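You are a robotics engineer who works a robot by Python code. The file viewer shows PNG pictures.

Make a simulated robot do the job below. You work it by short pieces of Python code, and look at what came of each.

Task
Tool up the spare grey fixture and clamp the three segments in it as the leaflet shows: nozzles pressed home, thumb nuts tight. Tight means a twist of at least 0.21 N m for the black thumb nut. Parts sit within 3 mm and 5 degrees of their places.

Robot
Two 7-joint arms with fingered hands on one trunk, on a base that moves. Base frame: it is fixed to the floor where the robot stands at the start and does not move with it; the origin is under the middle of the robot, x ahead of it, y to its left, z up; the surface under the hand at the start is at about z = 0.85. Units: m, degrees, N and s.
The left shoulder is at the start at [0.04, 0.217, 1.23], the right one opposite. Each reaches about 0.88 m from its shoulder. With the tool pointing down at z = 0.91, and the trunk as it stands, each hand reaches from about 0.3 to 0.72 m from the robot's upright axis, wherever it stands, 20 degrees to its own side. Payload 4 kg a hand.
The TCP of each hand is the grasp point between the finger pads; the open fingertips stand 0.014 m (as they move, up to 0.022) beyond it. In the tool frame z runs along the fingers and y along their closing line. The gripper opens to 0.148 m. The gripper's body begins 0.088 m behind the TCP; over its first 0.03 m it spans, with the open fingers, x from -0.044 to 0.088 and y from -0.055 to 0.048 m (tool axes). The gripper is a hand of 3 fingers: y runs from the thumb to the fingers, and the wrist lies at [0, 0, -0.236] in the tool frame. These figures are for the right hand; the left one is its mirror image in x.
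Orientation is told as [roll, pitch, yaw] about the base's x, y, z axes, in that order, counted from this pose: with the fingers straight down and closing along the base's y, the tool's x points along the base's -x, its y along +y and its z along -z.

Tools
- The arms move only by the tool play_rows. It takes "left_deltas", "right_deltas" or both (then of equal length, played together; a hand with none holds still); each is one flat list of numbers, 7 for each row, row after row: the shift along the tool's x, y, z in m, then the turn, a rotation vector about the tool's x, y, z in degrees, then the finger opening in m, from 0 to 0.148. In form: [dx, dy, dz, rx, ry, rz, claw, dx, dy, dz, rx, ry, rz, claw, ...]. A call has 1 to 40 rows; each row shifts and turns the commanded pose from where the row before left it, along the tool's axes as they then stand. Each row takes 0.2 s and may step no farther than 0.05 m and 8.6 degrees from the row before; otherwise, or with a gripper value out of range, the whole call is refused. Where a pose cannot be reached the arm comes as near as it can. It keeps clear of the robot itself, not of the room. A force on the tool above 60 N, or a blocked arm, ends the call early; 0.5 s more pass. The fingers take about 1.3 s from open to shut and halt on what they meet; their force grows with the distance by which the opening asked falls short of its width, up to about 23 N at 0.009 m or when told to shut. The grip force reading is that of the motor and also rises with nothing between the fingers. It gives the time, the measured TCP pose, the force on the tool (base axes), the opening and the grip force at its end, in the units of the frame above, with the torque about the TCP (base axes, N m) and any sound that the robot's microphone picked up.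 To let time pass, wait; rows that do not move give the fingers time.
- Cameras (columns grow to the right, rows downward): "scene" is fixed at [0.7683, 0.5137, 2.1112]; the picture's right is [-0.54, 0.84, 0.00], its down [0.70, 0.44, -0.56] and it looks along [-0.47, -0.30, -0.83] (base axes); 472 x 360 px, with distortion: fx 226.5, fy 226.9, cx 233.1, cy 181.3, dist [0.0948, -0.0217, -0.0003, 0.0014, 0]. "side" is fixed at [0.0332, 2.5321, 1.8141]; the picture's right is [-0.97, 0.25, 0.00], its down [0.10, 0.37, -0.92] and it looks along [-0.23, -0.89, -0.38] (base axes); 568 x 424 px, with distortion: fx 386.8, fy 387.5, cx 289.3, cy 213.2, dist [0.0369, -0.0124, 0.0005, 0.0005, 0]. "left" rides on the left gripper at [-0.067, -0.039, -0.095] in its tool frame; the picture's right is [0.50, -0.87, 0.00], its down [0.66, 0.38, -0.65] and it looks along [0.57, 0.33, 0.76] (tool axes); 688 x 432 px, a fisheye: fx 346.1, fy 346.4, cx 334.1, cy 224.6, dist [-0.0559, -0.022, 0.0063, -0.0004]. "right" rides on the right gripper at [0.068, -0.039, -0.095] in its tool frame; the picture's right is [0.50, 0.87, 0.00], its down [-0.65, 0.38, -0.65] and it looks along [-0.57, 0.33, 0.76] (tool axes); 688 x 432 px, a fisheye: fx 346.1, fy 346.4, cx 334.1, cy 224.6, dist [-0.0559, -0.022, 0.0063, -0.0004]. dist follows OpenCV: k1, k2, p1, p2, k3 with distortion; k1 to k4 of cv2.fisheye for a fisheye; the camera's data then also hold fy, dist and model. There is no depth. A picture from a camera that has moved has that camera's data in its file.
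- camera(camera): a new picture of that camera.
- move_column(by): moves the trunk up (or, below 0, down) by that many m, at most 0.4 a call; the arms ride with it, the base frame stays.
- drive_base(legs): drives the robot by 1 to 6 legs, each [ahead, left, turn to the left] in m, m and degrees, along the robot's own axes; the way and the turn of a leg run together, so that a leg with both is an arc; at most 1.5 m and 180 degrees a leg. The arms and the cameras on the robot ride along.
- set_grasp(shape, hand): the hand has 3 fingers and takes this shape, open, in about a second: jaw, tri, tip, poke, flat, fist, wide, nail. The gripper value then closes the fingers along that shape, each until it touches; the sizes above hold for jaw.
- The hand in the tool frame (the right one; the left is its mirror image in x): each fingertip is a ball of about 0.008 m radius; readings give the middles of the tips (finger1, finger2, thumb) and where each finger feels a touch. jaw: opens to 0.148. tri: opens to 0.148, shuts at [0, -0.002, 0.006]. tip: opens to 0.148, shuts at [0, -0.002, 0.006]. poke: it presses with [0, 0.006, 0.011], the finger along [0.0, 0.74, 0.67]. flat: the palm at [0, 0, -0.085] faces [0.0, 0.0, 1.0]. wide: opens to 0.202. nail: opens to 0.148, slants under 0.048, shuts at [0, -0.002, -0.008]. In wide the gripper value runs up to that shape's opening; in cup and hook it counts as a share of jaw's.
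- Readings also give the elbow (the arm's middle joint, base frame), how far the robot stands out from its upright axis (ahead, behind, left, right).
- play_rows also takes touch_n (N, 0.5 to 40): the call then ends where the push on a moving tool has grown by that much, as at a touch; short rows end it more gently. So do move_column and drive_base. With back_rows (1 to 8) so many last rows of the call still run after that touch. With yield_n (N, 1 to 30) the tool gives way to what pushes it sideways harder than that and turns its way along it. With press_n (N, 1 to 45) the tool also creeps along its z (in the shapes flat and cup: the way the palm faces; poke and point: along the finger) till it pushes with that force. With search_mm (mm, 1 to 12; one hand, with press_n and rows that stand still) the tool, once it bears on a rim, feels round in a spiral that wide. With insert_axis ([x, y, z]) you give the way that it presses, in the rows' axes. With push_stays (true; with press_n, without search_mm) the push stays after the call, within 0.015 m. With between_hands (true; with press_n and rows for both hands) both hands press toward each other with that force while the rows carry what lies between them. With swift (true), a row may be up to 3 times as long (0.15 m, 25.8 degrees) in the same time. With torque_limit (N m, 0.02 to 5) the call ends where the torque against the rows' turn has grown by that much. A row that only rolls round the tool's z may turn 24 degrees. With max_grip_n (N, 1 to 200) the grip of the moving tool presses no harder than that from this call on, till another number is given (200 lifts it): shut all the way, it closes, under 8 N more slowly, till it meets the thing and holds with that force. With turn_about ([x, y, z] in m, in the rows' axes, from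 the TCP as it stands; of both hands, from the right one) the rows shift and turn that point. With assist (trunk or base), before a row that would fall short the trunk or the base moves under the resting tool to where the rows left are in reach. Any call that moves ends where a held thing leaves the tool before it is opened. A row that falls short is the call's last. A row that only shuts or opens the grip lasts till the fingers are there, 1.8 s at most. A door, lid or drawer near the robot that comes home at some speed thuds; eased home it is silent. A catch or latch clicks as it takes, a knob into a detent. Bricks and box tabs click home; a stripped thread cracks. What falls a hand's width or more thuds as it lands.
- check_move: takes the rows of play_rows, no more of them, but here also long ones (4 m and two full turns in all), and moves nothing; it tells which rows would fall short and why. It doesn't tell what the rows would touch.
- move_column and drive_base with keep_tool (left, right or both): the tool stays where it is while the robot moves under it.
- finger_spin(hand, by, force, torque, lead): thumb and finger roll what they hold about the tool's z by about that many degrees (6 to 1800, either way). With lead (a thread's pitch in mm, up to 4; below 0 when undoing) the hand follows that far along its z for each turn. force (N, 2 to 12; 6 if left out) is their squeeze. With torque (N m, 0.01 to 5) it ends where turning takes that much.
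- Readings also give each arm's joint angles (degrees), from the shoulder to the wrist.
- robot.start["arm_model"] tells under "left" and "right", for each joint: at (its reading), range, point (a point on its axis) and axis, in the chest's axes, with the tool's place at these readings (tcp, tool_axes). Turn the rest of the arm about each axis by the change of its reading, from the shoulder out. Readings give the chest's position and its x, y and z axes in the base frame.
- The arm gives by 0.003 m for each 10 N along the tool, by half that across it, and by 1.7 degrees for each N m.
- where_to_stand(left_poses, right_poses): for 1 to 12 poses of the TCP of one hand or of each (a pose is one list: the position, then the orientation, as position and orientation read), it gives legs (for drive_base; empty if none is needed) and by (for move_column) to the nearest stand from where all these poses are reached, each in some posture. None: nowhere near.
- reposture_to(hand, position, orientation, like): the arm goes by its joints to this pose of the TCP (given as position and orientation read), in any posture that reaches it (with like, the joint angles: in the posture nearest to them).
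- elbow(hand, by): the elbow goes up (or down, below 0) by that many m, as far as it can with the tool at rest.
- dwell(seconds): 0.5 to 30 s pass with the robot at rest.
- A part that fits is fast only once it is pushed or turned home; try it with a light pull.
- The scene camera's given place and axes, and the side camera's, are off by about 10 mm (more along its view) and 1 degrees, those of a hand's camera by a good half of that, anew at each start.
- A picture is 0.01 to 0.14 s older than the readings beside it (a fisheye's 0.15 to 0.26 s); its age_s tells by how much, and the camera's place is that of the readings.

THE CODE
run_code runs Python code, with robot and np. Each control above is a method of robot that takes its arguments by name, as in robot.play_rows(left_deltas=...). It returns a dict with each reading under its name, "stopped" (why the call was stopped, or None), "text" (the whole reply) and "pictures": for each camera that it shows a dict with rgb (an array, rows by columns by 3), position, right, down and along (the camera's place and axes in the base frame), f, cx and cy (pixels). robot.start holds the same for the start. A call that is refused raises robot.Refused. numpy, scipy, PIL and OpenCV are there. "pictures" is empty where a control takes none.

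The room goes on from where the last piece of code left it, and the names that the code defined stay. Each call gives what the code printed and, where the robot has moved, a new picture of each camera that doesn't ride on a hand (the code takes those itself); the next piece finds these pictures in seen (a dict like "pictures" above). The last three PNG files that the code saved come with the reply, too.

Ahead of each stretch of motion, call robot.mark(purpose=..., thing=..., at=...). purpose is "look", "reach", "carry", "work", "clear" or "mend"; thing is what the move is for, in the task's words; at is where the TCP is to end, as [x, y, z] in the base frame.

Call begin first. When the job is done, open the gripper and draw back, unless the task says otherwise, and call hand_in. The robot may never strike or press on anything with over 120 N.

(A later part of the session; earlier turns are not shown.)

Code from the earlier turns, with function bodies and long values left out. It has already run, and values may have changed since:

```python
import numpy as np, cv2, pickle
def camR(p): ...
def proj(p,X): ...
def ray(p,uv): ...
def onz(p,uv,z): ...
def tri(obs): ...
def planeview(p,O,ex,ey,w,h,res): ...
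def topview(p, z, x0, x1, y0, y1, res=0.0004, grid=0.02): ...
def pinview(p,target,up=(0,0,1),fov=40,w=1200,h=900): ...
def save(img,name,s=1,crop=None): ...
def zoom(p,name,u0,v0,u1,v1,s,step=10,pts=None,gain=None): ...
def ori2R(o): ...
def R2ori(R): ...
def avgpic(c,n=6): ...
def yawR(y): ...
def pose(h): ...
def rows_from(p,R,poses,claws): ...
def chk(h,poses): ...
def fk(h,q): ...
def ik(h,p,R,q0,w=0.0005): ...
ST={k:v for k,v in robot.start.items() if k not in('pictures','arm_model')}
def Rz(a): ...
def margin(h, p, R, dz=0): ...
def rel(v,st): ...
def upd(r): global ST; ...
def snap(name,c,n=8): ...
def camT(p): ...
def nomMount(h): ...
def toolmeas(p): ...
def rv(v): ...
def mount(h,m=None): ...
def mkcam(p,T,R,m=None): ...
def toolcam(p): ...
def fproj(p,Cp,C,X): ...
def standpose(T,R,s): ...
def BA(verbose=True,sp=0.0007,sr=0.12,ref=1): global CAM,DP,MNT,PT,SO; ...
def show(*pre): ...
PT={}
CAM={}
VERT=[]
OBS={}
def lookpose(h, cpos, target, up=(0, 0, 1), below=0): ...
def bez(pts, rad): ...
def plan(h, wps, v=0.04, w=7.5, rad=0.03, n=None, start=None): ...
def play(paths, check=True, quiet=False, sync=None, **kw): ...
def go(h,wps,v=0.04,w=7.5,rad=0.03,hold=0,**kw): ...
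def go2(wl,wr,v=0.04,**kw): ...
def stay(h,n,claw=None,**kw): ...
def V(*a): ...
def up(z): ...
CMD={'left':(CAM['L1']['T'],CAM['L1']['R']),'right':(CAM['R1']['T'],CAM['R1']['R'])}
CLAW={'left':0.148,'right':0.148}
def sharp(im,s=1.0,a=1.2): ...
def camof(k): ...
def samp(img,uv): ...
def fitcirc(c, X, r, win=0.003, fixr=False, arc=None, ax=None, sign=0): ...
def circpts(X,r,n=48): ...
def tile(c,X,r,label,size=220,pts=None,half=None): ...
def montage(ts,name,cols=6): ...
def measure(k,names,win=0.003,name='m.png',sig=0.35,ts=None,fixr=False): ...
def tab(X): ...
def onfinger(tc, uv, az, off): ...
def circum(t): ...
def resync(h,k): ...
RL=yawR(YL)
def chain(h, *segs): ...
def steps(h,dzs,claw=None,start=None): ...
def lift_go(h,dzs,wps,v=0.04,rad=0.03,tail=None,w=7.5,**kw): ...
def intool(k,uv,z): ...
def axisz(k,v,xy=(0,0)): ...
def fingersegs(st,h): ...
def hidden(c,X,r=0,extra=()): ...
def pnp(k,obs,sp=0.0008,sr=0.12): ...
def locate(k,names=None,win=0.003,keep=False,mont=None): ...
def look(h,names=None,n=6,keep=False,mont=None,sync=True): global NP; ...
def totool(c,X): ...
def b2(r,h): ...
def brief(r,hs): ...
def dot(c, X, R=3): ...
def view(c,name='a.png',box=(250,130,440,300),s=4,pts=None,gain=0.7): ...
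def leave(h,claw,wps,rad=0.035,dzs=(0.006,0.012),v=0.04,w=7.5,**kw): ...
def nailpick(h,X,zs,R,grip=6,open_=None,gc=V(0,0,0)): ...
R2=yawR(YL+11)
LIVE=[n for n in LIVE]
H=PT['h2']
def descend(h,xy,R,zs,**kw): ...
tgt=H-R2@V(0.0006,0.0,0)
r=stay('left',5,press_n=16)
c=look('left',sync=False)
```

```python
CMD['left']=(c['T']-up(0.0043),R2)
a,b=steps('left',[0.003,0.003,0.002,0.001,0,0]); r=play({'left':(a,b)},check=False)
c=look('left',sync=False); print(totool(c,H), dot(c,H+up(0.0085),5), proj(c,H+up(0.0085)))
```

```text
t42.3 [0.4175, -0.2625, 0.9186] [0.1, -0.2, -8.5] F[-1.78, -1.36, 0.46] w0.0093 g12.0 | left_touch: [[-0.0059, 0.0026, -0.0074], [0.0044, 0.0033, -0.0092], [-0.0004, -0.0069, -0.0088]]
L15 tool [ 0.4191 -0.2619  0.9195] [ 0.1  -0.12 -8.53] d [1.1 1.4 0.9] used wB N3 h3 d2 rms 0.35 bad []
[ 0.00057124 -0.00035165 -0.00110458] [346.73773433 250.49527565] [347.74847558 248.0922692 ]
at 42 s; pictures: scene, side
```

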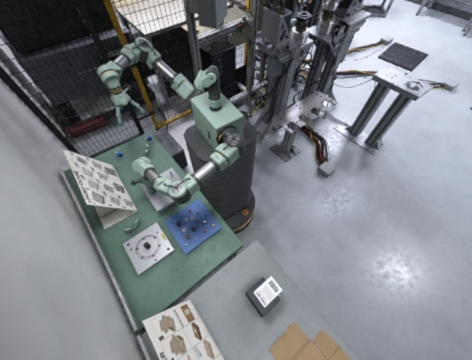

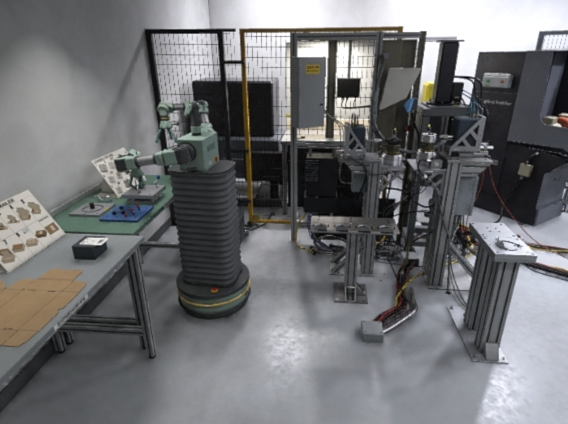

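```python
CMD['left']=(c['T'].copy(),R2)
a,b=steps('left',[0.0015,0.0015,0,0]); r=play({'left':(a,b)},check=False)
c=look('left',sync=False); print(totool(c,H), dot(c,H+up(0.0085),5), proj(c,H+up(0.0085)))
ts=[]
for k in ('L12','L13',c['key']):
    X=PT['h1']; ts.append(tile(CAM[k],X+up(0.004),0.007,k,300,pts=np.vstack([circpts(X,0.006,20),circpts(X+up(0.008),0.005,20),X+up(0.008)])))
X=PT['nzB']; ts.append(tile(CAM['L10'],X-up(0.004),0.007,'tray',300,pts=np.vstack([circpts(X-up(0.008),0.006,20),circpts(X,0.005,20),X])))
montage(ts,'a.png')
```

```text
t43.2 [0.4177, -0.2618, 0.92] [0.2, -0.2, -8.5] F[-1.41, -3.0, -4.33] w0.0087 g11.8 | left_touch: [[-0.0053, 0.0039, -0.0069], [0.0035, 0.002, -0.0082], [-0.0009, -0.0078, -0.0079]]
L16 tool [ 0.419  -0.2615  0.9201] [ 0.13 -0.09 -8.52] d [1.  1.1 0.6] used wB N3 h3 d2 rms 0.31 bad []
[ 0.00046468 -0.00072519 -0.0004637 ] [347.19170899 249.31748016] [348.47187426 246.27828142]
at 43 s; pictures: scene, side, a.png
```

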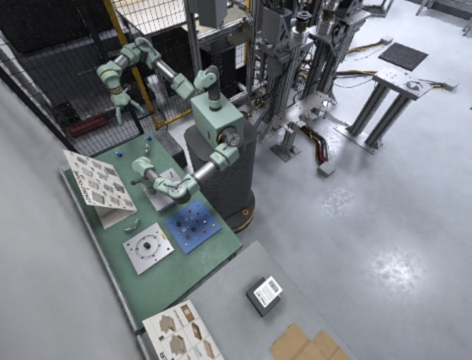

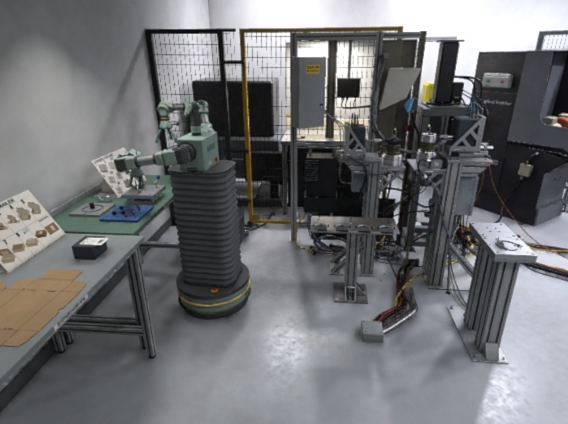

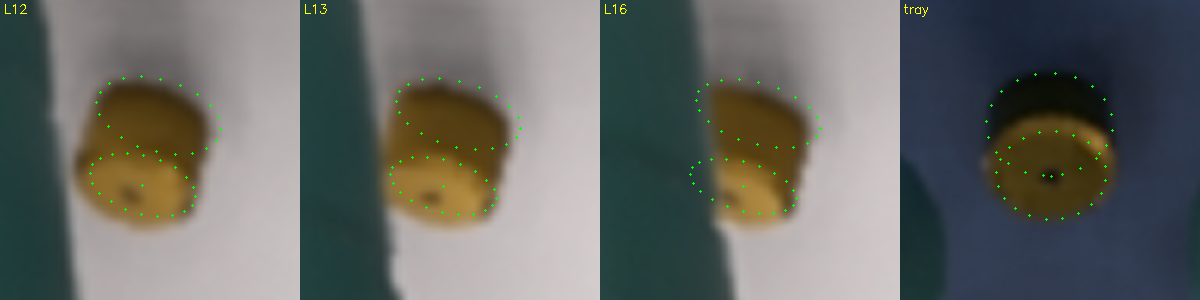

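```python
CMD['left']=(c['T']+up(0.0015),R2)
p=CMD['left'][0]; n_=PT['nzA']
robot.mark(purpose='clear',thing='nozzle',at=[round(p[0],3),round(p[1],3),1.0])
r=stay('left',1,claw=0.022)
robot.mark(purpose='reach',thing='nozzle',at=[round(n_[0],3),round(n_[1],3),0.866])
r=lift_go('left',[0.008,0.02],[(V(p[0],p[1],1.005),R2,None),(V(0.41,-0.05,1.005),RL,0.024),(V(n_[0],n_[1],0.94),RL,None),(V(n_[0],n_[1],0.89),RL,None)],rad=[0.012,0.06,0.03])
LIVE=[n for n in LIVE if n!='h2']
c=look('left',keep=True)
uv=dot(c,PT['nzA'],6); print(uv,onz(c,uv,PT['nzA'][2])-PT['nzA'],totool(c,onz(c,uv,PT['nzA'][2])))
view(c,pts=[PT['nzA'],onz(c,uv,PT['nzA'][2])],box=(150,50,500,300),s=2)
```

```text
t45.2 [0.4172, -0.2614, 0.9203] [0.1, -0.2, -8.4] F[0.34, -0.73, 0.9] w0.0214 g0.0 | left_touch: [[-0.0166, 0.009, -0.0002], [0.016, 0.0091, 0.0], [0.0001, -0.0182, -0.0001]]
t49.6 [0.4083, 0.151, 0.8913] [0.0, -0.1, -19.4] F[0.6, 0.0, 0.0] w0.0227 g0.0
L17 tool [0.4067 0.15   0.8909] [  0.02  -0.12 -19.42] d [-1.  -0.9 -0.3] used rA rms 0.11 bad []
[338.89857729 205.01982044] [-5.15861593e-04 -2.51685527e-06  0.00000000e+00] [0.00024044 0.00268967 0.01700517]
at 50 s; pictures: scene, side, a.png
```

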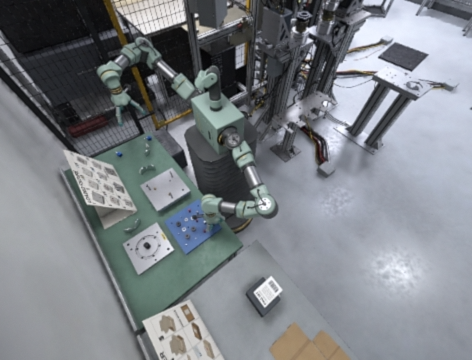

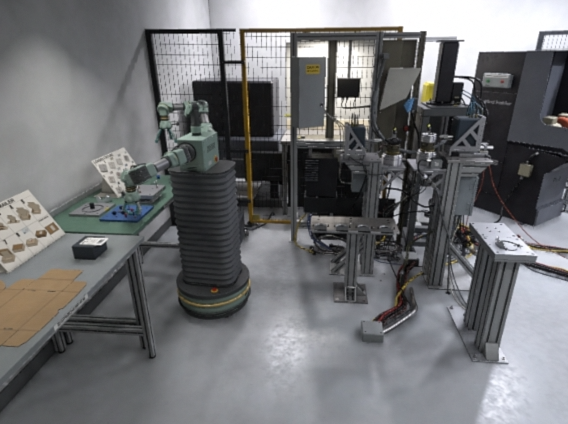

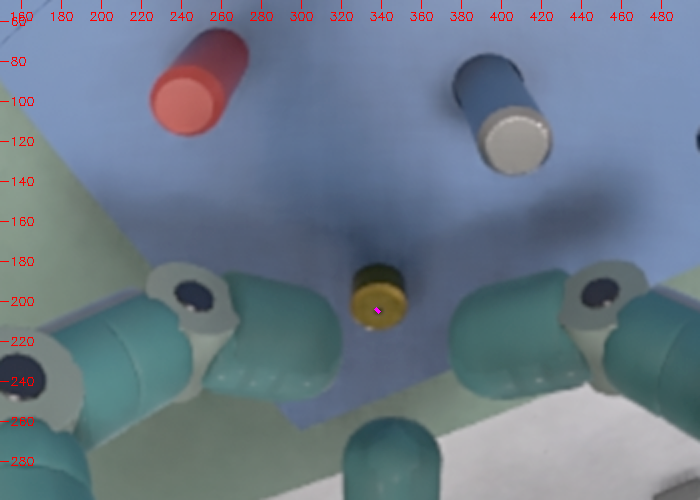

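```python
OBS['L17']['nzA']=tuple(uv)+(0.3,); OBS['L17']['DA']=(407.3,122,.6)
X=onz(c,uv,PT['nzA'][2]); X[:2]=c['T'][:2]+0.88*(X[:2]-c['T'][:2])
r=nailpick('left',X,0.8665,RL)
c=look('left',sync=False); view(c,box=(290,190,400,280),s=4)
```

```text
t50.8 [0.4077, 0.1526, 0.8678] [0.1, -0.1, -19.3] F[-0.2, 0.5, -0.2] w0.0227 g0.1
t52.0 [0.4082, 0.1523, 0.8653] [0.1, -0.2, -19.3] F[-0.2, 0.41, 0.92] w0.0236 g0.0 | left_touch: [[-0.0159, 0.0085, 0.0], [0.0168, 0.0088, 0.0003], [-0.0001, -0.02, -0.0004]]
t53.0 [0.4078, 0.1524, 0.8653] [0.1, -0.1, -19.3] F[0.12, 0.05, 2.34] w0.0097 g5.6 | left_touch: [[-0.0083, 0.0042, -0.0045], [0.0053, 0.0036, -0.0053], [-0.0012, -0.0065, -0.008]]
L18 tool [0.4074 0.151  0.8645] [  0.08  -0.06 -19.3 ] d [ 0.1 -1.4 -0.5] used rA rms 0.08 bad []
at 53 s; pictures: scene, side, a.png
```

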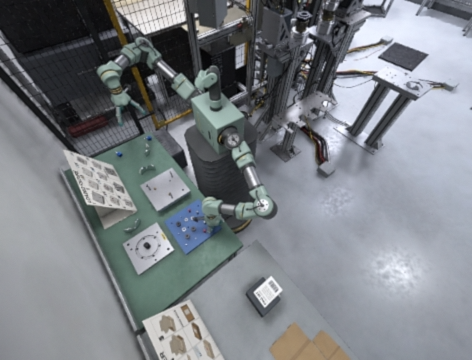

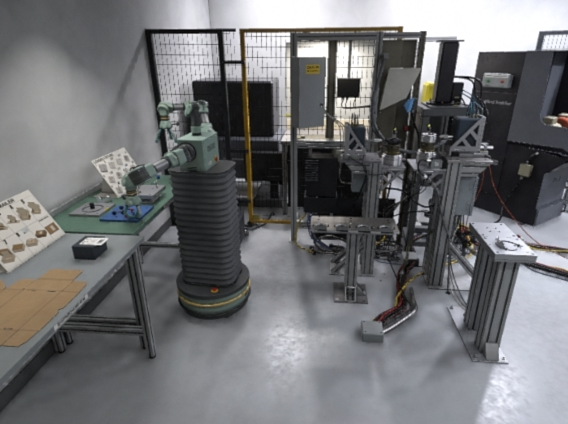

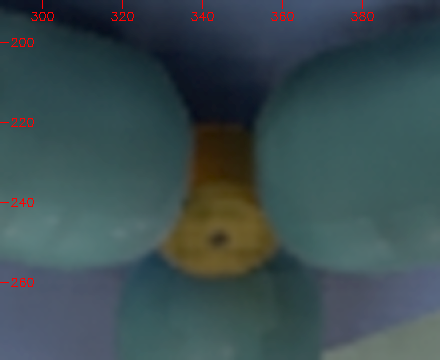

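```python
CMD['left']=(V(0.4076,0.152,0.8645),RL); p=CMD['left'][0]; H=PT['h3']
robot.mark(purpose='carry',thing='nozzle',at=[round(H[0],3),round(H[1],3),0.921])
r=lift_go('left',[0.005,0.008,0.008],[(V(p[0],p[1],0.94),RL,None),(V(0.37,-0.03,1.012),RL,None),(V(H[0],H[1],1.012),RL,None),(V(H[0],H[1],0.942),RL,None)],rad=[0.04,0.05,0.012],max_grip_n=8,tail=[0])
c=look('left',keep=True); print(totool(c,H))
X=PT['h2']
montage([tile(c,H+up(0.01),0.012,'h3',400,pts=np.vstack([circpts(H,0.004,16),circpts(c['T']+c['R']@V(0,0,0.0105),0.0038,16)])),tile(c,X+up(0.004),0.007,'h2',400,pts=np.vstack([circpts(X,0.0057,20),X+up(0.0086)]))],'a.png')
```

```text
t57.9 [0.3249, -0.2273, 0.9422] [0.1, -0.1, -19.3] F[0.2, -0.7, -0.6] w0.0093 g8.0 | left_touch: [[-0.006, 0.0032, -0.0084], [0.0048, 0.0021, -0.0097], [-0.0003, -0.0056, -0.0088]]
L19 tool [ 0.3253 -0.2271  0.9426] [  0.16  -0.15 -19.35] d [0.3 0.  0.3] used wA wB N3 rms 0.53 bad []
[ 0.00072816 -0.00155579  0.02204568]
at 58 s; pictures: scene, side, a.png
```

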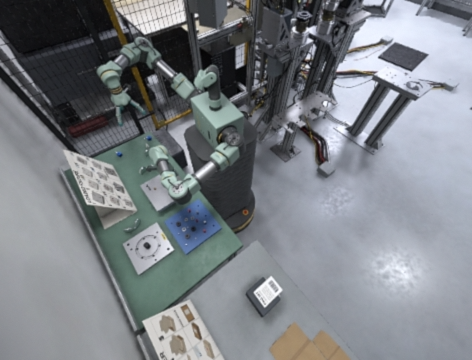

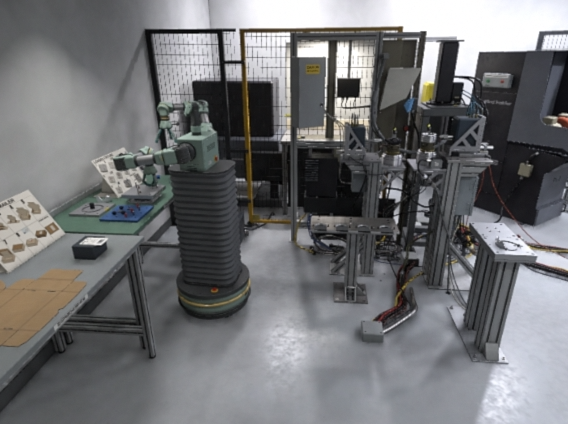

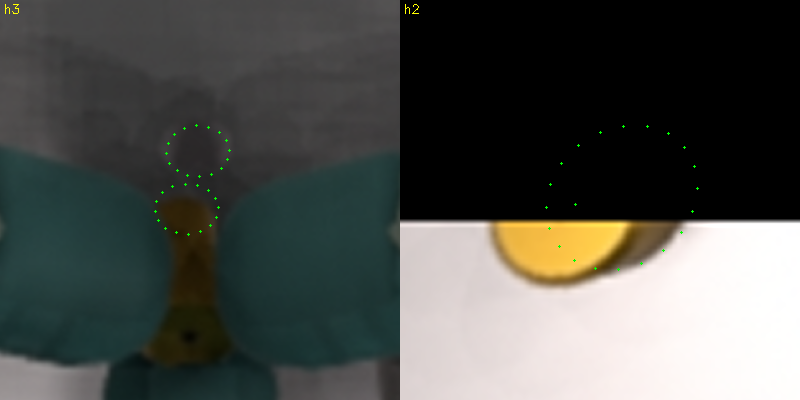

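```python
tgt=H-RL@V(0.0005,0.0,0); tgt[:2]=c['T'][:2]+0.9*(tgt[:2]-c['T'][:2])
robot.mark(purpose='work',thing='nozzle',at=[round(tgt[0],3),round(tgt[1],3),0.92])
r=descend('left',tgt,RL,[0.937,0.933,0.930,0.928,0.926,0.924],touch_n=4)
c=look('left'); print(totool(c,H)); view(c,box=(300,180,400,270),s=5)
```

```text
t60.0 [0.3235, -0.2289, 0.9251] [0.1, -0.1, -19.4] F[-0.6, -2.8, 1.4] w0.0094 g7.8 STOP stopped in row 6 (left hand): the force on the tool changed by as much as was asked; the commanded pose now li | left_touch: [[-0.0063, 0.0025, -0.0089], [0.0052, 0.0017, -0.0093], [-0.0017, -0.0053, -0.0102]]
L20 tool [ 0.324  -0.2284  0.9254] [  0.13  -0.18 -19.4 ] d [0.4 0.3 0.5] used wB N3 rms 0.25 bad []
[-9.70326711e-05  1.40021551e-04  4.77722123e-03]
at 60 s; pictures: scene, side, a.png
```

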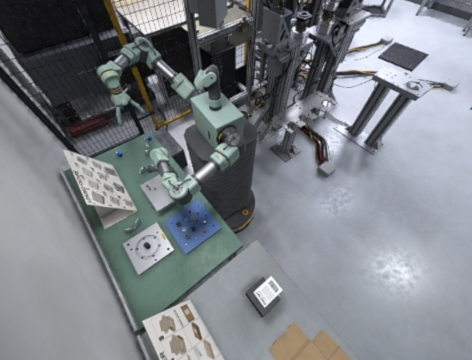

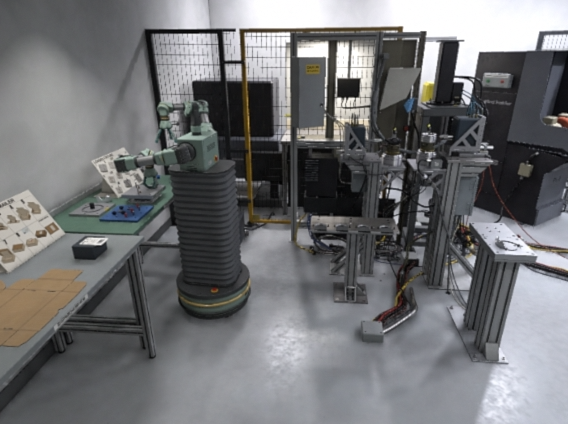

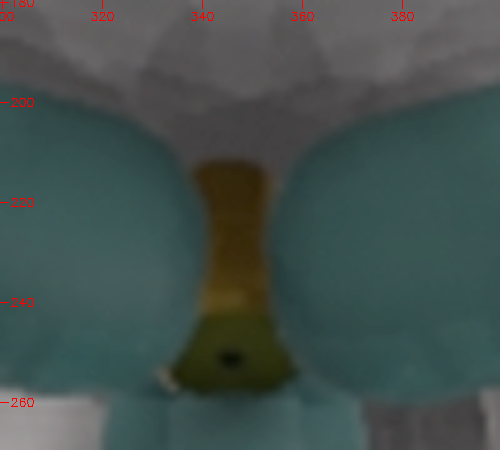

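```python
tgt=c['T']+V(-0.0002,-0.0005,-0.002)
r=play({'left':([(tgt,RL)]*9,[0.0]*9)},press_n=16,max_grip_n=12); print(r['left_wrist_force'])
c=look('left',sync=False); print(totool(c,H)); view(c,box=(300,190,400,280),s=5)
```

```text
t62.0 [0.3218, -0.2293, 0.9176] [0.0, -0.4, -19.3] F[-0.28, -0.52, 10.94] w0.0124 g12.0 | left_touch: [[-0.0073, 0.003, -0.0091], [0.0058, 0.0037, -0.0087], [-0.0011, -0.0072, -0.0106]]
[-0.1, 0.6, 17.0]
L21 tool [ 0.3241 -0.2298  0.9184] [ 1.000e-02 -4.200e-01 -1.938e+01] d [1.6 0.1 0.7] used wB rms 0.17 bad []
[ 0.0004868   0.00142736 -0.00216348]
at 62 s; pictures: scene, side, a.png
```

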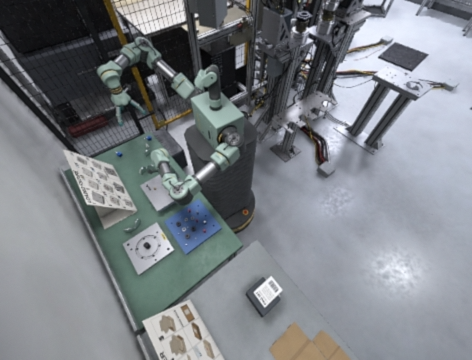

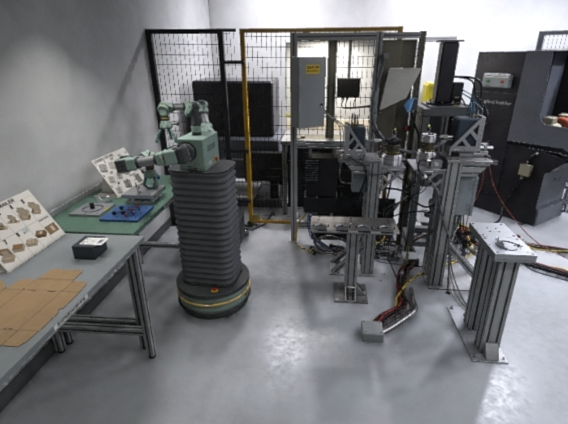

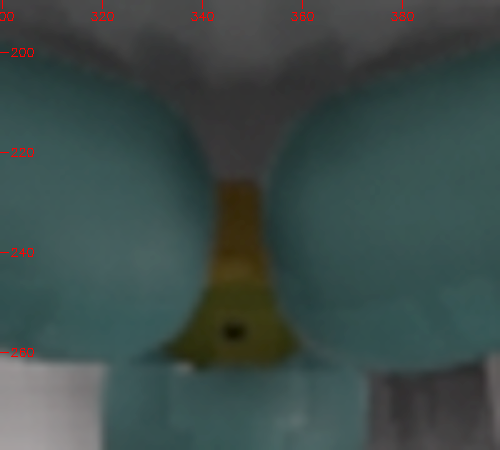

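```python
r=stay('left',5,press_n=23); print(r['left_wrist_force'],r['left_fingertips'])
c=look('left',sync=False); print(totool(c,H)); view(c,box=(300,190,400,280),s=5)
```

```text
t63.2 [0.3221, -0.2299, 0.9159] [-0.2, -0.5, -19.4] F[-0.63, 0.15, 20.4] w0.0134 g11.6 | left_touch: [[-0.0088, 0.0038, -0.0091], [0.0061, 0.0031, -0.0098], [-0.0008, -0.0082, -0.0089]]
[-1.3, -0.2, 23.8] [[-0.01, 0.0053, -0.0103], [0.0086, 0.0052, -0.0118], [-0.0001, -0.011, -0.0123]]
L22 tool [ 0.3241 -0.2295  0.9169] [ -0.11  -0.53 -19.48] d [1.6 0.1 0.9] used wB rms 0.18 bad []
[ 0.00036016  0.00109082 -0.00371375]
at 63 s; pictures: scene, side, a.png
```

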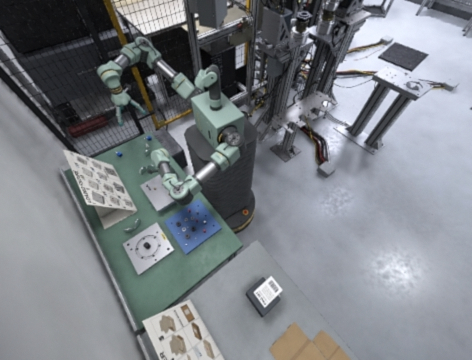

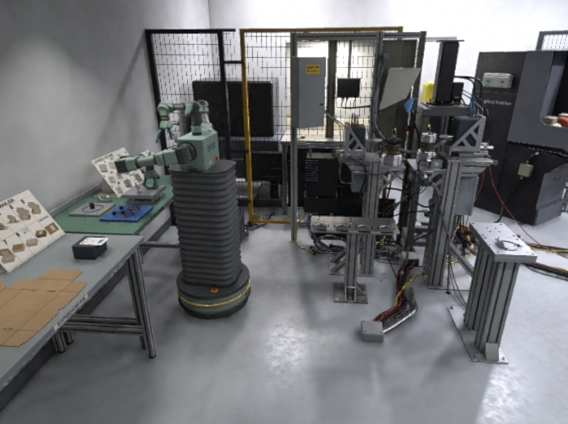

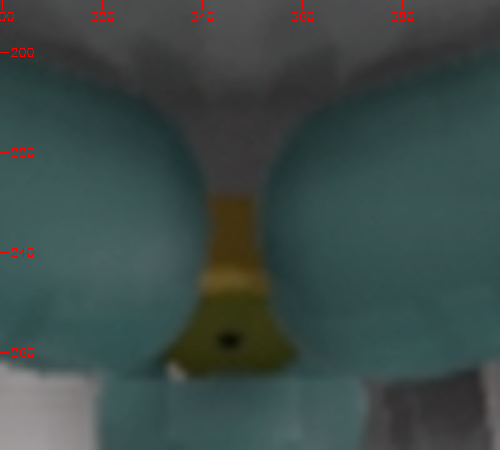

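```python
CMD['left']=(c['T']-up(0.009),RL)
robot.mark(purpose='work',thing='nozzle',at=[0.324,-0.228,0.923])
x=V(H[0],H[1],0)
p0=CMD['left'][0]
rows=[(p0+up(0.005),RL),(p0+up(0.010),RL),(p0+up(0.012),RL),(x+up(0.923),RL),(x+up(0.925),RL),(x+up(0.925),RL)]
r=play({'left':(rows,[0,0,0.018,0.018,0.018,0.018])},check=False)
c=look('left',sync=True); print(totool(c,H))
X=H; montage([tile(c,X+up(0.004),0.008,'h3',400,pts=np.vstack([circpts(X,0.0057,20),X+up(0.0086)]))],'a.png')
```

```text
t64.6 [0.3235, -0.2267, 0.9232] [0.0, -0.3, -19.4] F[-0.4, -0.4, 0.3] w0.016 g0.0
L23 tool [ 0.324  -0.2266  0.9236] [  0.03  -0.21 -19.39] d [ 0.8 -0.  -0. ] used wB N3 rms 0.24 bad []
[-0.00066988 -0.00152691  0.00299706]
at 65 s; pictures: scene, side, a.png
```

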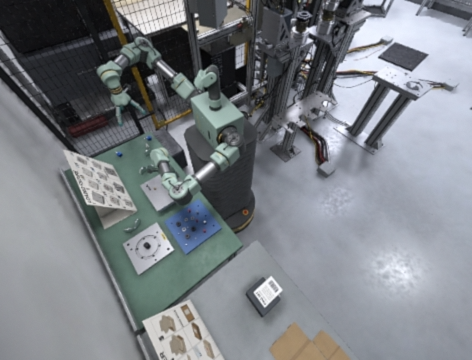

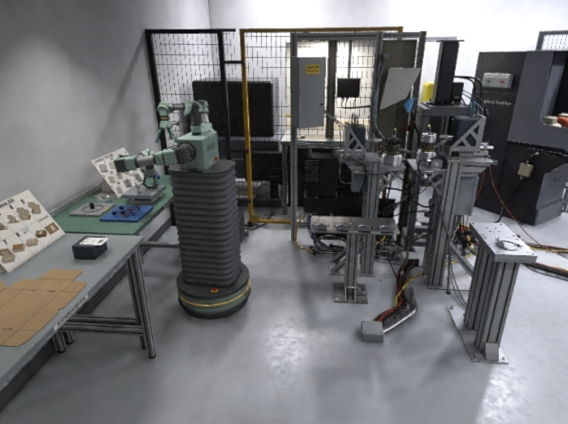

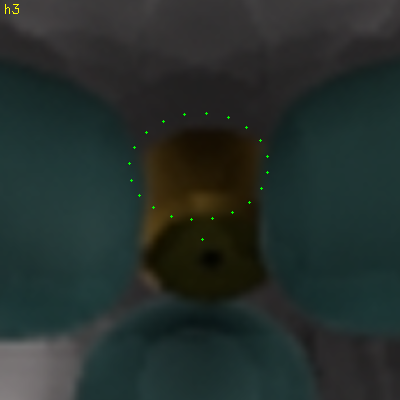

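```python
x=V(H[0]-0.0003,H[1]-0.0001,0.9262)
r=play({'left':([(x,RL)]*3,[0.016,0,0])},check=False,max_grip_n=12)
r=stay('left',7,press_n=17); print(r['left_wrist_force'],r['left_fingertips'])
c=look('left',sync=False); print(totool(c,H))
X=H; montage([tile(c,X+up(0.004),0.008,'h3',400,pts=np.vstack([circpts(X,0.0057,20),X+up(0.0086)]))],'a.png')
```

```text
t66.1 [0.3244, -0.2296, 0.9271] [0.0, -0.3, -19.4] F[-0.07, 0.12, 1.35] w0.0057 g8.4 | left_touch: [[-0.0066, 0.0018, -0.0014], [0.0041, 0.0028, -0.0008], [-0.002, -0.006, -0.0006]]
t67.7 [0.3232, -0.2296, 0.9245] [-0.1, -0.4, -19.4] F[-0.34, 0.43, 12.91] w0.007 g12.0 | left_touch: [[-0.0067, 0.0026, -0.0024], [0.0034, 0.0016, -0.0021], [-0.0021, -0.0059, -0.0022]] | heard: snap
[-0.8, 0.6, 15.8] [[-0.0095, 0.0073, -0.0077], [0.0091, 0.0054, -0.0095], [-0.0001, -0.0105, -0.0099]]
L24 tool [ 0.3242 -0.2293  0.9252] [ -0.05  -0.43 -19.39] d [0.5 0.2 0.4] used wB N3 rms 0.23 bad []
[0.0004814  0.00092999 0.0045641 ]
at 68 s; pictures: scene, side, a.png
```

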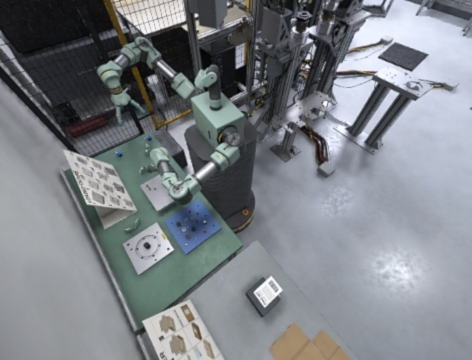

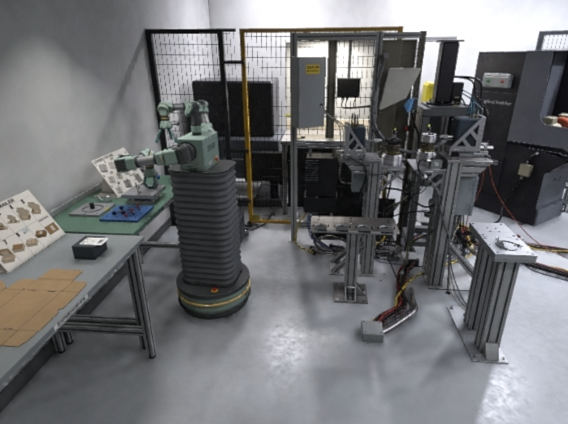

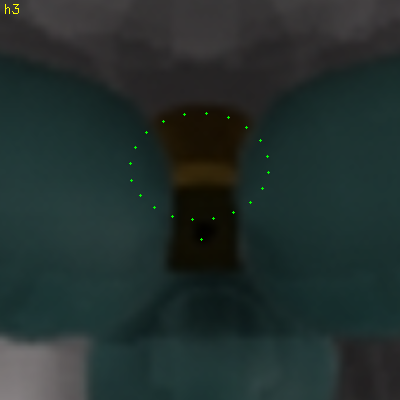

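```python
CMD['left']=(c['T']-up(0.006),RL); p=CMD['left'][0]
robot.mark(purpose='clear',thing='nozzle',at=[0.345,-0.20,1.03])
a,b=steps('left',[0.005,0.008,0.02]); b=[0.01,0.018,0.02]; CLAW['left']=0.02
c_,d_=plan('left',[(V(p[0],p[1],1.01),RL,0.03),(V(0.365,-0.20,1.035),RL,0.07)],rad=0.015,start=a[-1])
r=play({'left':(a+c_,b+d_)})
r=upd(robot.set_grasp(shape='jaw',hand='left')); CLAW['left']=0.148; b2(r,'left')
LIVE=[n for n in LIVE if n!='h3']
c=look('left',keep=True); save(c['rgb'],'b.png',1.3)
montage([tile(c,PT[n]+up(0.004),0.008,n,300,pts=np.vstack([circpts(PT[n],0.0057,20),circpts(PT[n]+up(0.0086),0.005,20),PT[n]+up(0.0086)])) for n in('h1','h2','h3')],'a.png')
```

```text
t69.9 [0.3647, -0.1993, 1.0346] [0.0, 0.0, -19.4] F[-0.5, -0.1, -0.3] w0.0915 g0.1
t70.8 [0.3647, -0.1991, 1.0344] [0.0, 0.0, -19.4] F[0.9, -0.2, 0.4] w0.1408 g0.0
L25 tool [ 0.3637 -0.1995  1.0337] [  0.06  -0.08 -19.38] d [-0.  -0.3 -0.2] used N1 d1 pd1 ps3 rms 0.06 bad []
at 71 s; pictures: scene, side, b.png, a.png
```

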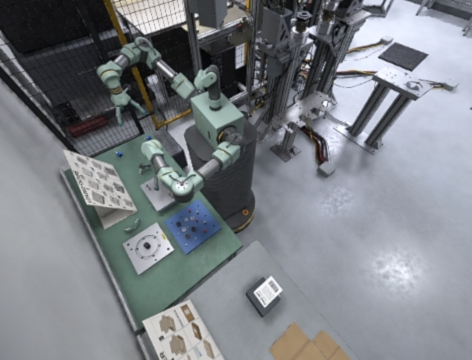

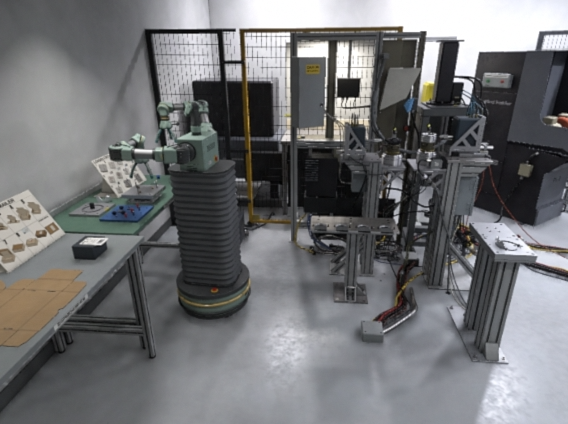

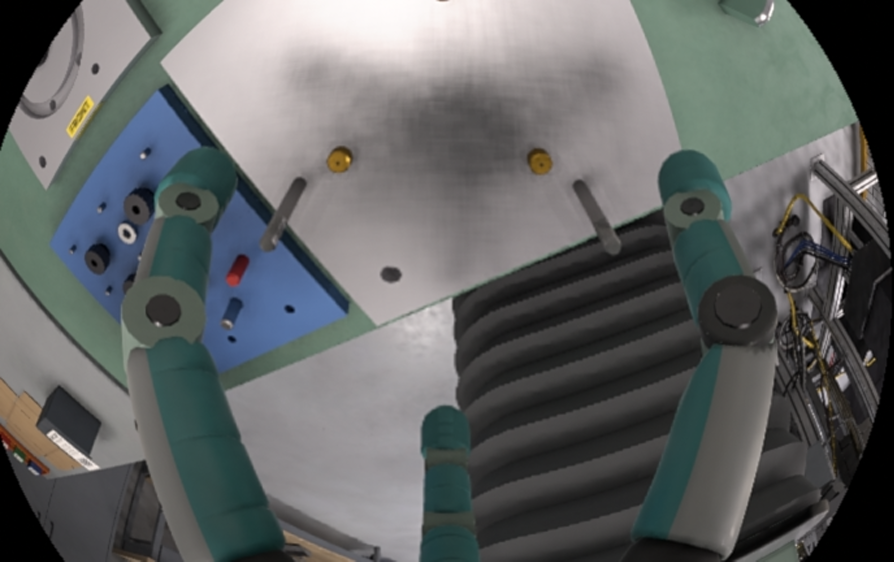

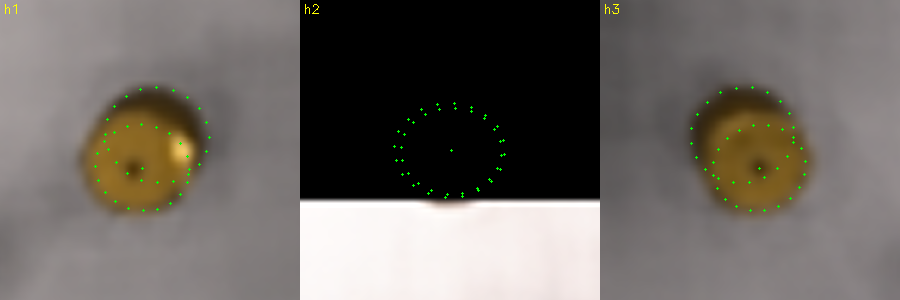

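```python
for n,h_ in (('n1','h1'),('n2','h2'),('n3','h3')): PT[n]=PT[h_]+up(0.0086)
for k,ns in (('L12','n1'),('L13','n1'),('L19','n1'),('L25','n1 n3')):
    for n in ns.split():
        if not hidden(CAM[k],PT[n],0.002):
            uv=dot(CAM[k],PT[n],4); OBS.setdefault(k,dict(CAM[k]['obs']))[n]=tuple(uv)+(0.3,); print(k,n,uv-proj(CAM[k],PT[n]))
OBS['L25'].update(cBL=(123.5,48,.7),cFL=(288.5,250.5,.7))
VERT.append(('n3','h3'))
BA(); show('n1','n3','h','d','nz','D','s')
```

```text
Traceback (most recent call last):
  File "code54", line 6, in <module>
    uv=dot(CAM[k],PT[n],4); OBS.setdefault(k,dict(CAM[k]['obs']))[n]=tuple(uv)+(0.3,); print(k,n,uv-proj(CAM[k],PT[n]))
                                                  ~~~~~~^^^^^^^
KeyError: 'obs'
at 71 s; pictures: none, as the robot has not moved
```

```python
for k,ns in (('L12','n1'),('L13','n1'),('L19','n1'),('L25','n1 n3')):
    for n in ns.split():
        uv=dot(CAM[k],PT[n],4); print(k,n,uv-proj(CAM[k],PT[n]),hidden(CAM[k],PT[n],0.0))
        if k not in OBS: OBS[k]=dict(CAM[k]['obs'])
        OBS[k][n]=tuple(uv)+(0.3,)
OBS['L25'].update(cBL=(123.5,48,.7),cFL=(288.5,250.5,.7))
VERT.append(('n3','h3'))
BA(); show('n1','n3','h','d','nz','D','s')
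montage([tile(CAM[k],PT['n1'],0.007,k,200,pts=np.vstack([PT['n1']])) for k in('L12','L13','L19','L25')],'a.png')
```

```text
L12 n1 [-1.71530674  1.29657156] False
L13 n1 [-1.75942225  1.32458614] False
L19 n1 [-2.34516338 -0.40119303] False
L25 n1 [-1.40776295  0.05769107] False
L25 n3 [-0.02214449 -0.14968782] False
cost 132.2 it 4
left mount mm [-9.1 -0.  -1.9] deg [ 0.14 -0.06 -0.08] sd [0.5 0.4 0.7] [0.08 0.1  0.09]
right mount mm [ 3.6  7.3 -0.3] deg [0.37 0.99 0.17] sd [0.8 0.7 0.8] [0.11 0.13 0.1 ]
stand 0 [ 0.21  0.44 -0.02]
L17 rms 0.1 d [-0.4 -0.2 -0.2] [-0.    0.   -0.01] []
L19 rms 0.99 d [0.1 0.5 0.6] [-0.07 -0.02 -0.11] []
L25 rms 0.51 d [ 0.  -0.3 -0.2] [-0.04  0.01  0.07] []
L13 rms 0.88 d [0.4 0.2 0.5] [ 0.1   0.03 -0.09] []
toolleft [ 0.9  1.3 -0.3 -0.7 -0.5  0.9  0.8 -1.  -0.7 -0.3  0.3  1.   0.3  0.1
 -0.2 -1.4 -1.3  0.7]
toolright [-0.3  1.  -0.6 -0.  -0.5  0.3]
DA [0.4227 0.1051 0.8923] [0.8 0.7 1.1]
DB [0.3958 0.0314 0.8923] [0.7 0.7 1.1]
d1 [ 0.3341 -0.1185  0.9206] [0.6 0.5 0.7]
d2 [ 0.4281 -0.3175  0.9206] [0.6 0.5 0.7]
h1 [ 0.4004 -0.1637  0.9206] [0.5 0.5 0.7]
h2 [ 0.4185 -0.2622  0.9206] [0.6 0.5 0.7]
h3 [ 0.3242 -0.2284  0.9206] [0.6 0.5 0.7]
n1 [ 0.4014 -0.1639  0.9307] [0.5 0.6 0.8]
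n3 [ 0.3242 -0.2284  0.9289] [0.6 0.5 1.2]
nzA [0.4081 0.1532 0.874 ] [0.8 0.9 1. ]
nzB [0.3813 0.0789 0.874 ] [0.7 0.8 1. ]
nzC [0.354  0.0038 0.874 ] [0.7 0.7 1. ]
s1 [ 0.4104 -0.1363  0.9792] [0.6 0.6 0.8]
s2 [ 0.4373 -0.2841  0.9792] [0.6 0.6 0.8]
s3 [ 0.2959 -0.2335  0.9792] [0.7 0.7 0.8]
at 71 s; pictures: a.png
```

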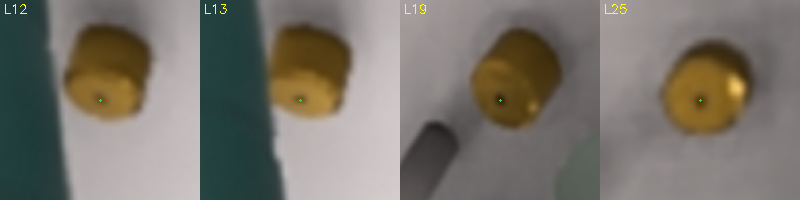

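```python
resync('left','L25'); H=PT['h2']
robot.mark(purpose='work',thing='nozzle',at=[round(H[0],3),round(H[1],3),0.943])
r=go('left',[(V(H[0],H[1],1.015),R2,0.02),(V(H[0],H[1],0.962),R2,0.0)],rad=0.015,hold=1,max_grip_n=12)
c=look('left',keep=True); print(totool(c,H),ST['left_fingertips']); save(c['rgb'],'b.png',1.3)
montage([tile(c,PT[n]+up(0.004),0.008,n,300,pts=np.vstack([circpts(PT[n],0.0057,20),PT[n]+up(0.0084)])) for n in('h1','h2','h3')],'a.png')
```

```text
t73.5 [0.418, -0.2609, 0.9607] [0.1, 0.0, -8.5] F[1.1, 1.0, -0.4] w0.0399 g0.0
L26 tool [ 0.4189 -0.2608  0.9612] [ 0.04  0.05 -8.57] d [0.9 0.4 0.1] used N1 N2 N3 d1 d2 ps3 rms 0.11 bad []
[ 0.00023072 -0.00147709  0.04057008] [[-0.0201, 0.0108, 0.0061], [0.0183, 0.0108, 0.0059], [-0.0007, -0.0337, 0.0058]]
at 74 s; pictures: scene, side, b.png, a.png
```

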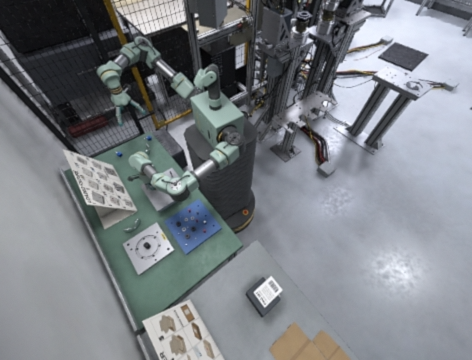

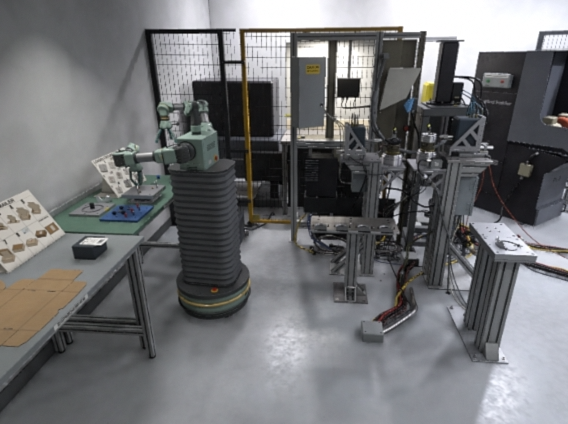

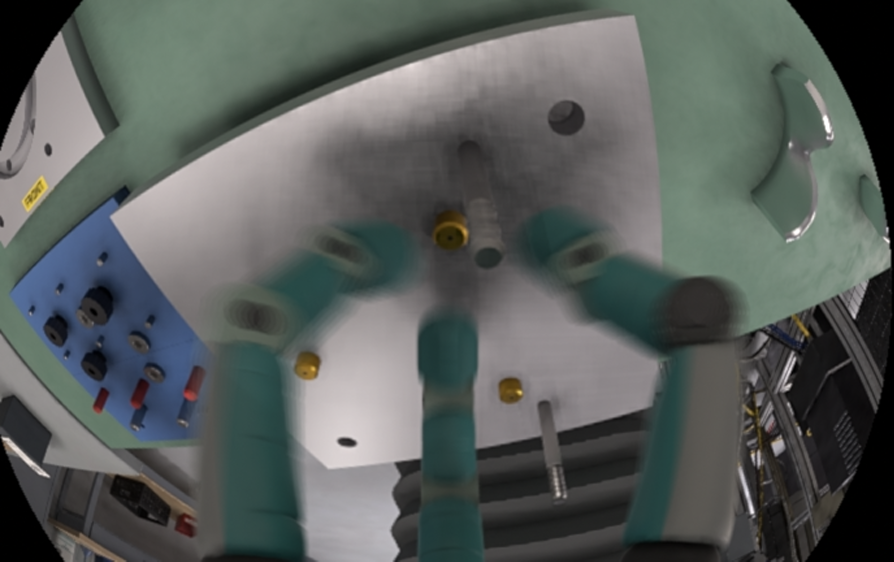

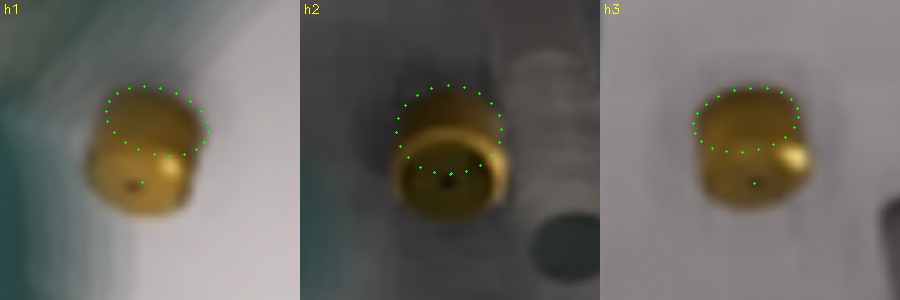

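```python
print(dot(c,PT['h2']+up(0.009),3))
x=V(H[0],H[1],0); x[:2]=c['T'][:2]+0.85*(x[:2]-c['T'][:2])
r=descend('left',x,R2,[0.956,0.950,0.946,0.945],max_grip_n=15); print(r['left_fingertips'])
r=stay('left',8,press_n=17); print(r['left_wrist_force'],r['left_fingertips'])
c=look('left',sync=False); print(totool(c,H))
montage([tile(c,PT[n]+up(0.004),0.008,n,300,pts=np.vstack([circpts(PT[n],0.0057,20),PT[n]+up(0.0084)])) for n in('h1','h2','h3')],'a.png')
```

```text
[345.72855565 182.71901913]
t75.8 [0.4193, -0.2632, 0.9462] [0.1, 0.0, -8.5] F[0.2, 0.7, 0.9] w0.0 g14.0
[[-0.0046, 0.0022, 0.0063], [0.005, 0.0026, 0.0063], [-0.0006, -0.0072, 0.0047]]
t78.0 [0.42, -0.2631, 0.9438] [0.0, -0.3, -8.4] F[0.89, 2.58, 14.86] w0.0 g13.8 | left_touch: [[-0.0025, 0.0008, 0.0114], -, -]
[0.9, 3.7, 17.3] [[-0.0046, 0.0022, 0.0063], [0.0058, 0.0027, 0.0081], [-0.0003, -0.007, 0.0063]]
L27 tool [ 0.4197 -0.2628  0.9443] [-0.   -0.26 -8.53] d [-0.1  0.7  0.8] used N3 d1 d2 ps3 rms 0.10 bad []
[0.00144199 0.0003795  0.02373965]
at 78 s; pictures: scene, side, a.png
```

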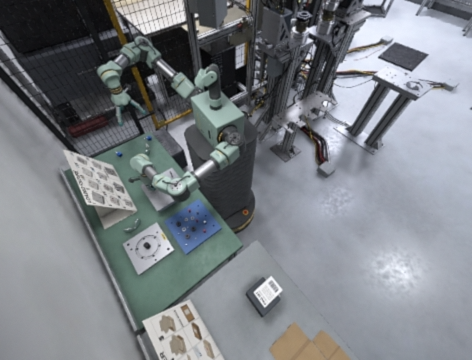

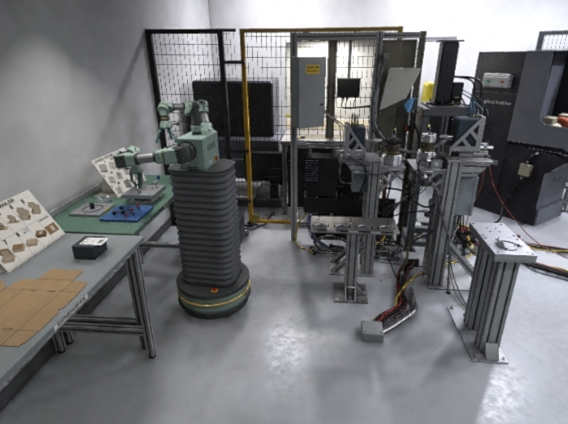

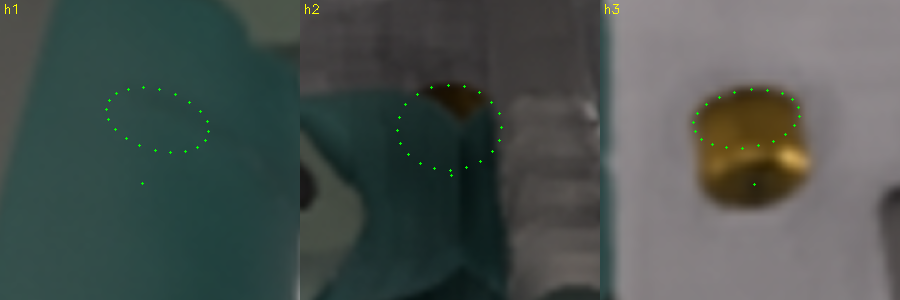

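```python
CMD['left']=(c['T']+V(0,-0.0006,-0.0062),R2); p=CMD['left'][0]; H=PT['h1']
robot.mark(purpose='work',thing='nozzle',at=[round(H[0],3),round(H[1],3),0.943])
r=lift_go('left',[0.005,0.008],[(V(p[0],p[1],0.965),R2,None),(V(H[0],H[1],0.965),RL,None),(V(H[0],H[1],0.953),RL,None)],rad=0.01,v=0.03,tail=[0])
c=look('left',keep=True); print(totool(c,H))
x=V(H[0]+0.0005,H[1],0); x[:2]=c['T'][:2]+0.8*(x[:2]-c['T'][:2])
assert np.linalg.norm(x[:2]-c['T'][:2])<0.004
r=descend('left',x,RL,[0.949,0.946,0.945])
r=stay('left',8,press_n=17); print(r['left_wrist_force'],r['left_fingertips'])
c=look('left',sync=False); print(totool(c,H))
```

```text
t80.2 [0.4001, -0.162, 0.9518] [-0.1, -0.1, -19.2] F[-0.1, 1.0, 0.3] w0.0 g14.5
L28 tool [ 0.4001 -0.1622  0.9516] [ -0.13  -0.14 -19.24] d [-0.1  0.2  0.2] used wA N1 N2 N3 pd1 ps3 rms 0.12 bad []
[-0.0006268  -0.00123779  0.03097491]
t80.8 [0.3998, -0.1647, 0.9453] [0.0, -0.1, -19.9] F[-0.2, 0.1, 2.2] w0.0 g15.2
t83.0 [0.4018, -0.1651, 0.9436] [0.0, -0.4, -19.8] F[0.88, 1.81, 14.58] w0.0 g14.8
[0.8, 1.6, 17.0] [[-0.0039, 0.0017, 0.0062], [0.0066, 0.0024, 0.0068], [-0.0003, -0.007, 0.0063]]
L29 tool [ 0.401  -0.1647  0.9437] [ -0.05  -0.4  -19.71] d [-0.5  0.3 -0.1] used wA N1 N2 N3 ps3 rms 0.13 bad []
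[0.0011153  0.00074802 0.02308184]
at 83 s; pictures: scene, side
```

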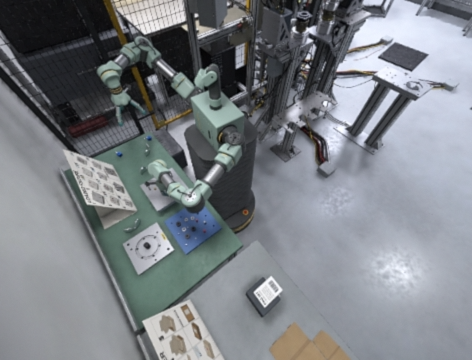

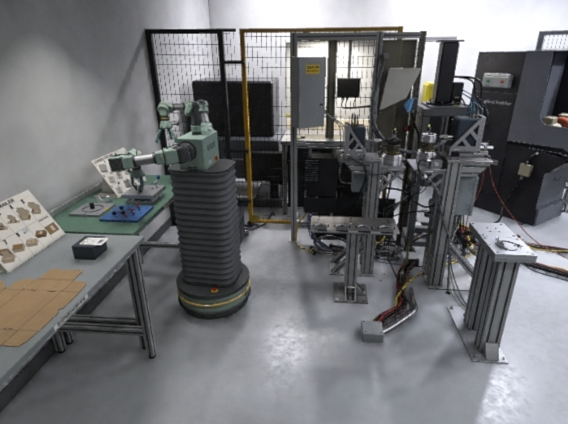

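```python
CMD['left']=(c['T']+V(0,-0.0003,-0.0062),RL); p=CMD['left'][0]; D=PT['DB']
robot.mark(purpose='reach',thing='dowel pin',at=[round(D[0],3),round(D[1],3),0.886])
r=lift_go('left',[0.008,0.02],[(V(p[0],p[1],1.015),RL,0.012),(V(0.398,-0.07,1.015),RL,0.03),(V(D[0],D[1],0.96),RL,None),(V(D[0],D[1],0.915),RL,None)],rad=[0.012,0.04,0.03],tail=[0],max_grip_n=200)
c=look('left',keep=True); print(totool(c,D),ST['left_fingertips'])
def cyl(X,r,z0,n=20): return np.vstack([circpts(X,r,n),circpts(V(X[0],X[1],z0),r,n)])
view(c,box=(250,120,440,290),s=4,pts=np.vstack([circpts(D,0.005,20),circpts(V(D[0],D[1],0.866),0.006,20)]))
```

```text
t86.6 [0.3949, 0.0302, 0.9117] [-0.1, -0.2, -19.7] F[0.0, 0.2, 0.1] w0.0299 g0.0
L30 tool [0.3959 0.0314 0.9133] [ -0.08  -0.16 -19.77] d [-0.1  1.2  1. ] used wA wB wC N1 N2 rC rms 0.27 bad []
[1.51586889e-04 5.92345451e-05 2.09709657e-02] [[-0.0205, 0.0117, 0.0059], [0.0199, 0.0127, 0.0061], [0.0005, -0.0227, 0.0063]]
at 87 s; pictures: scene, side, a.png
```

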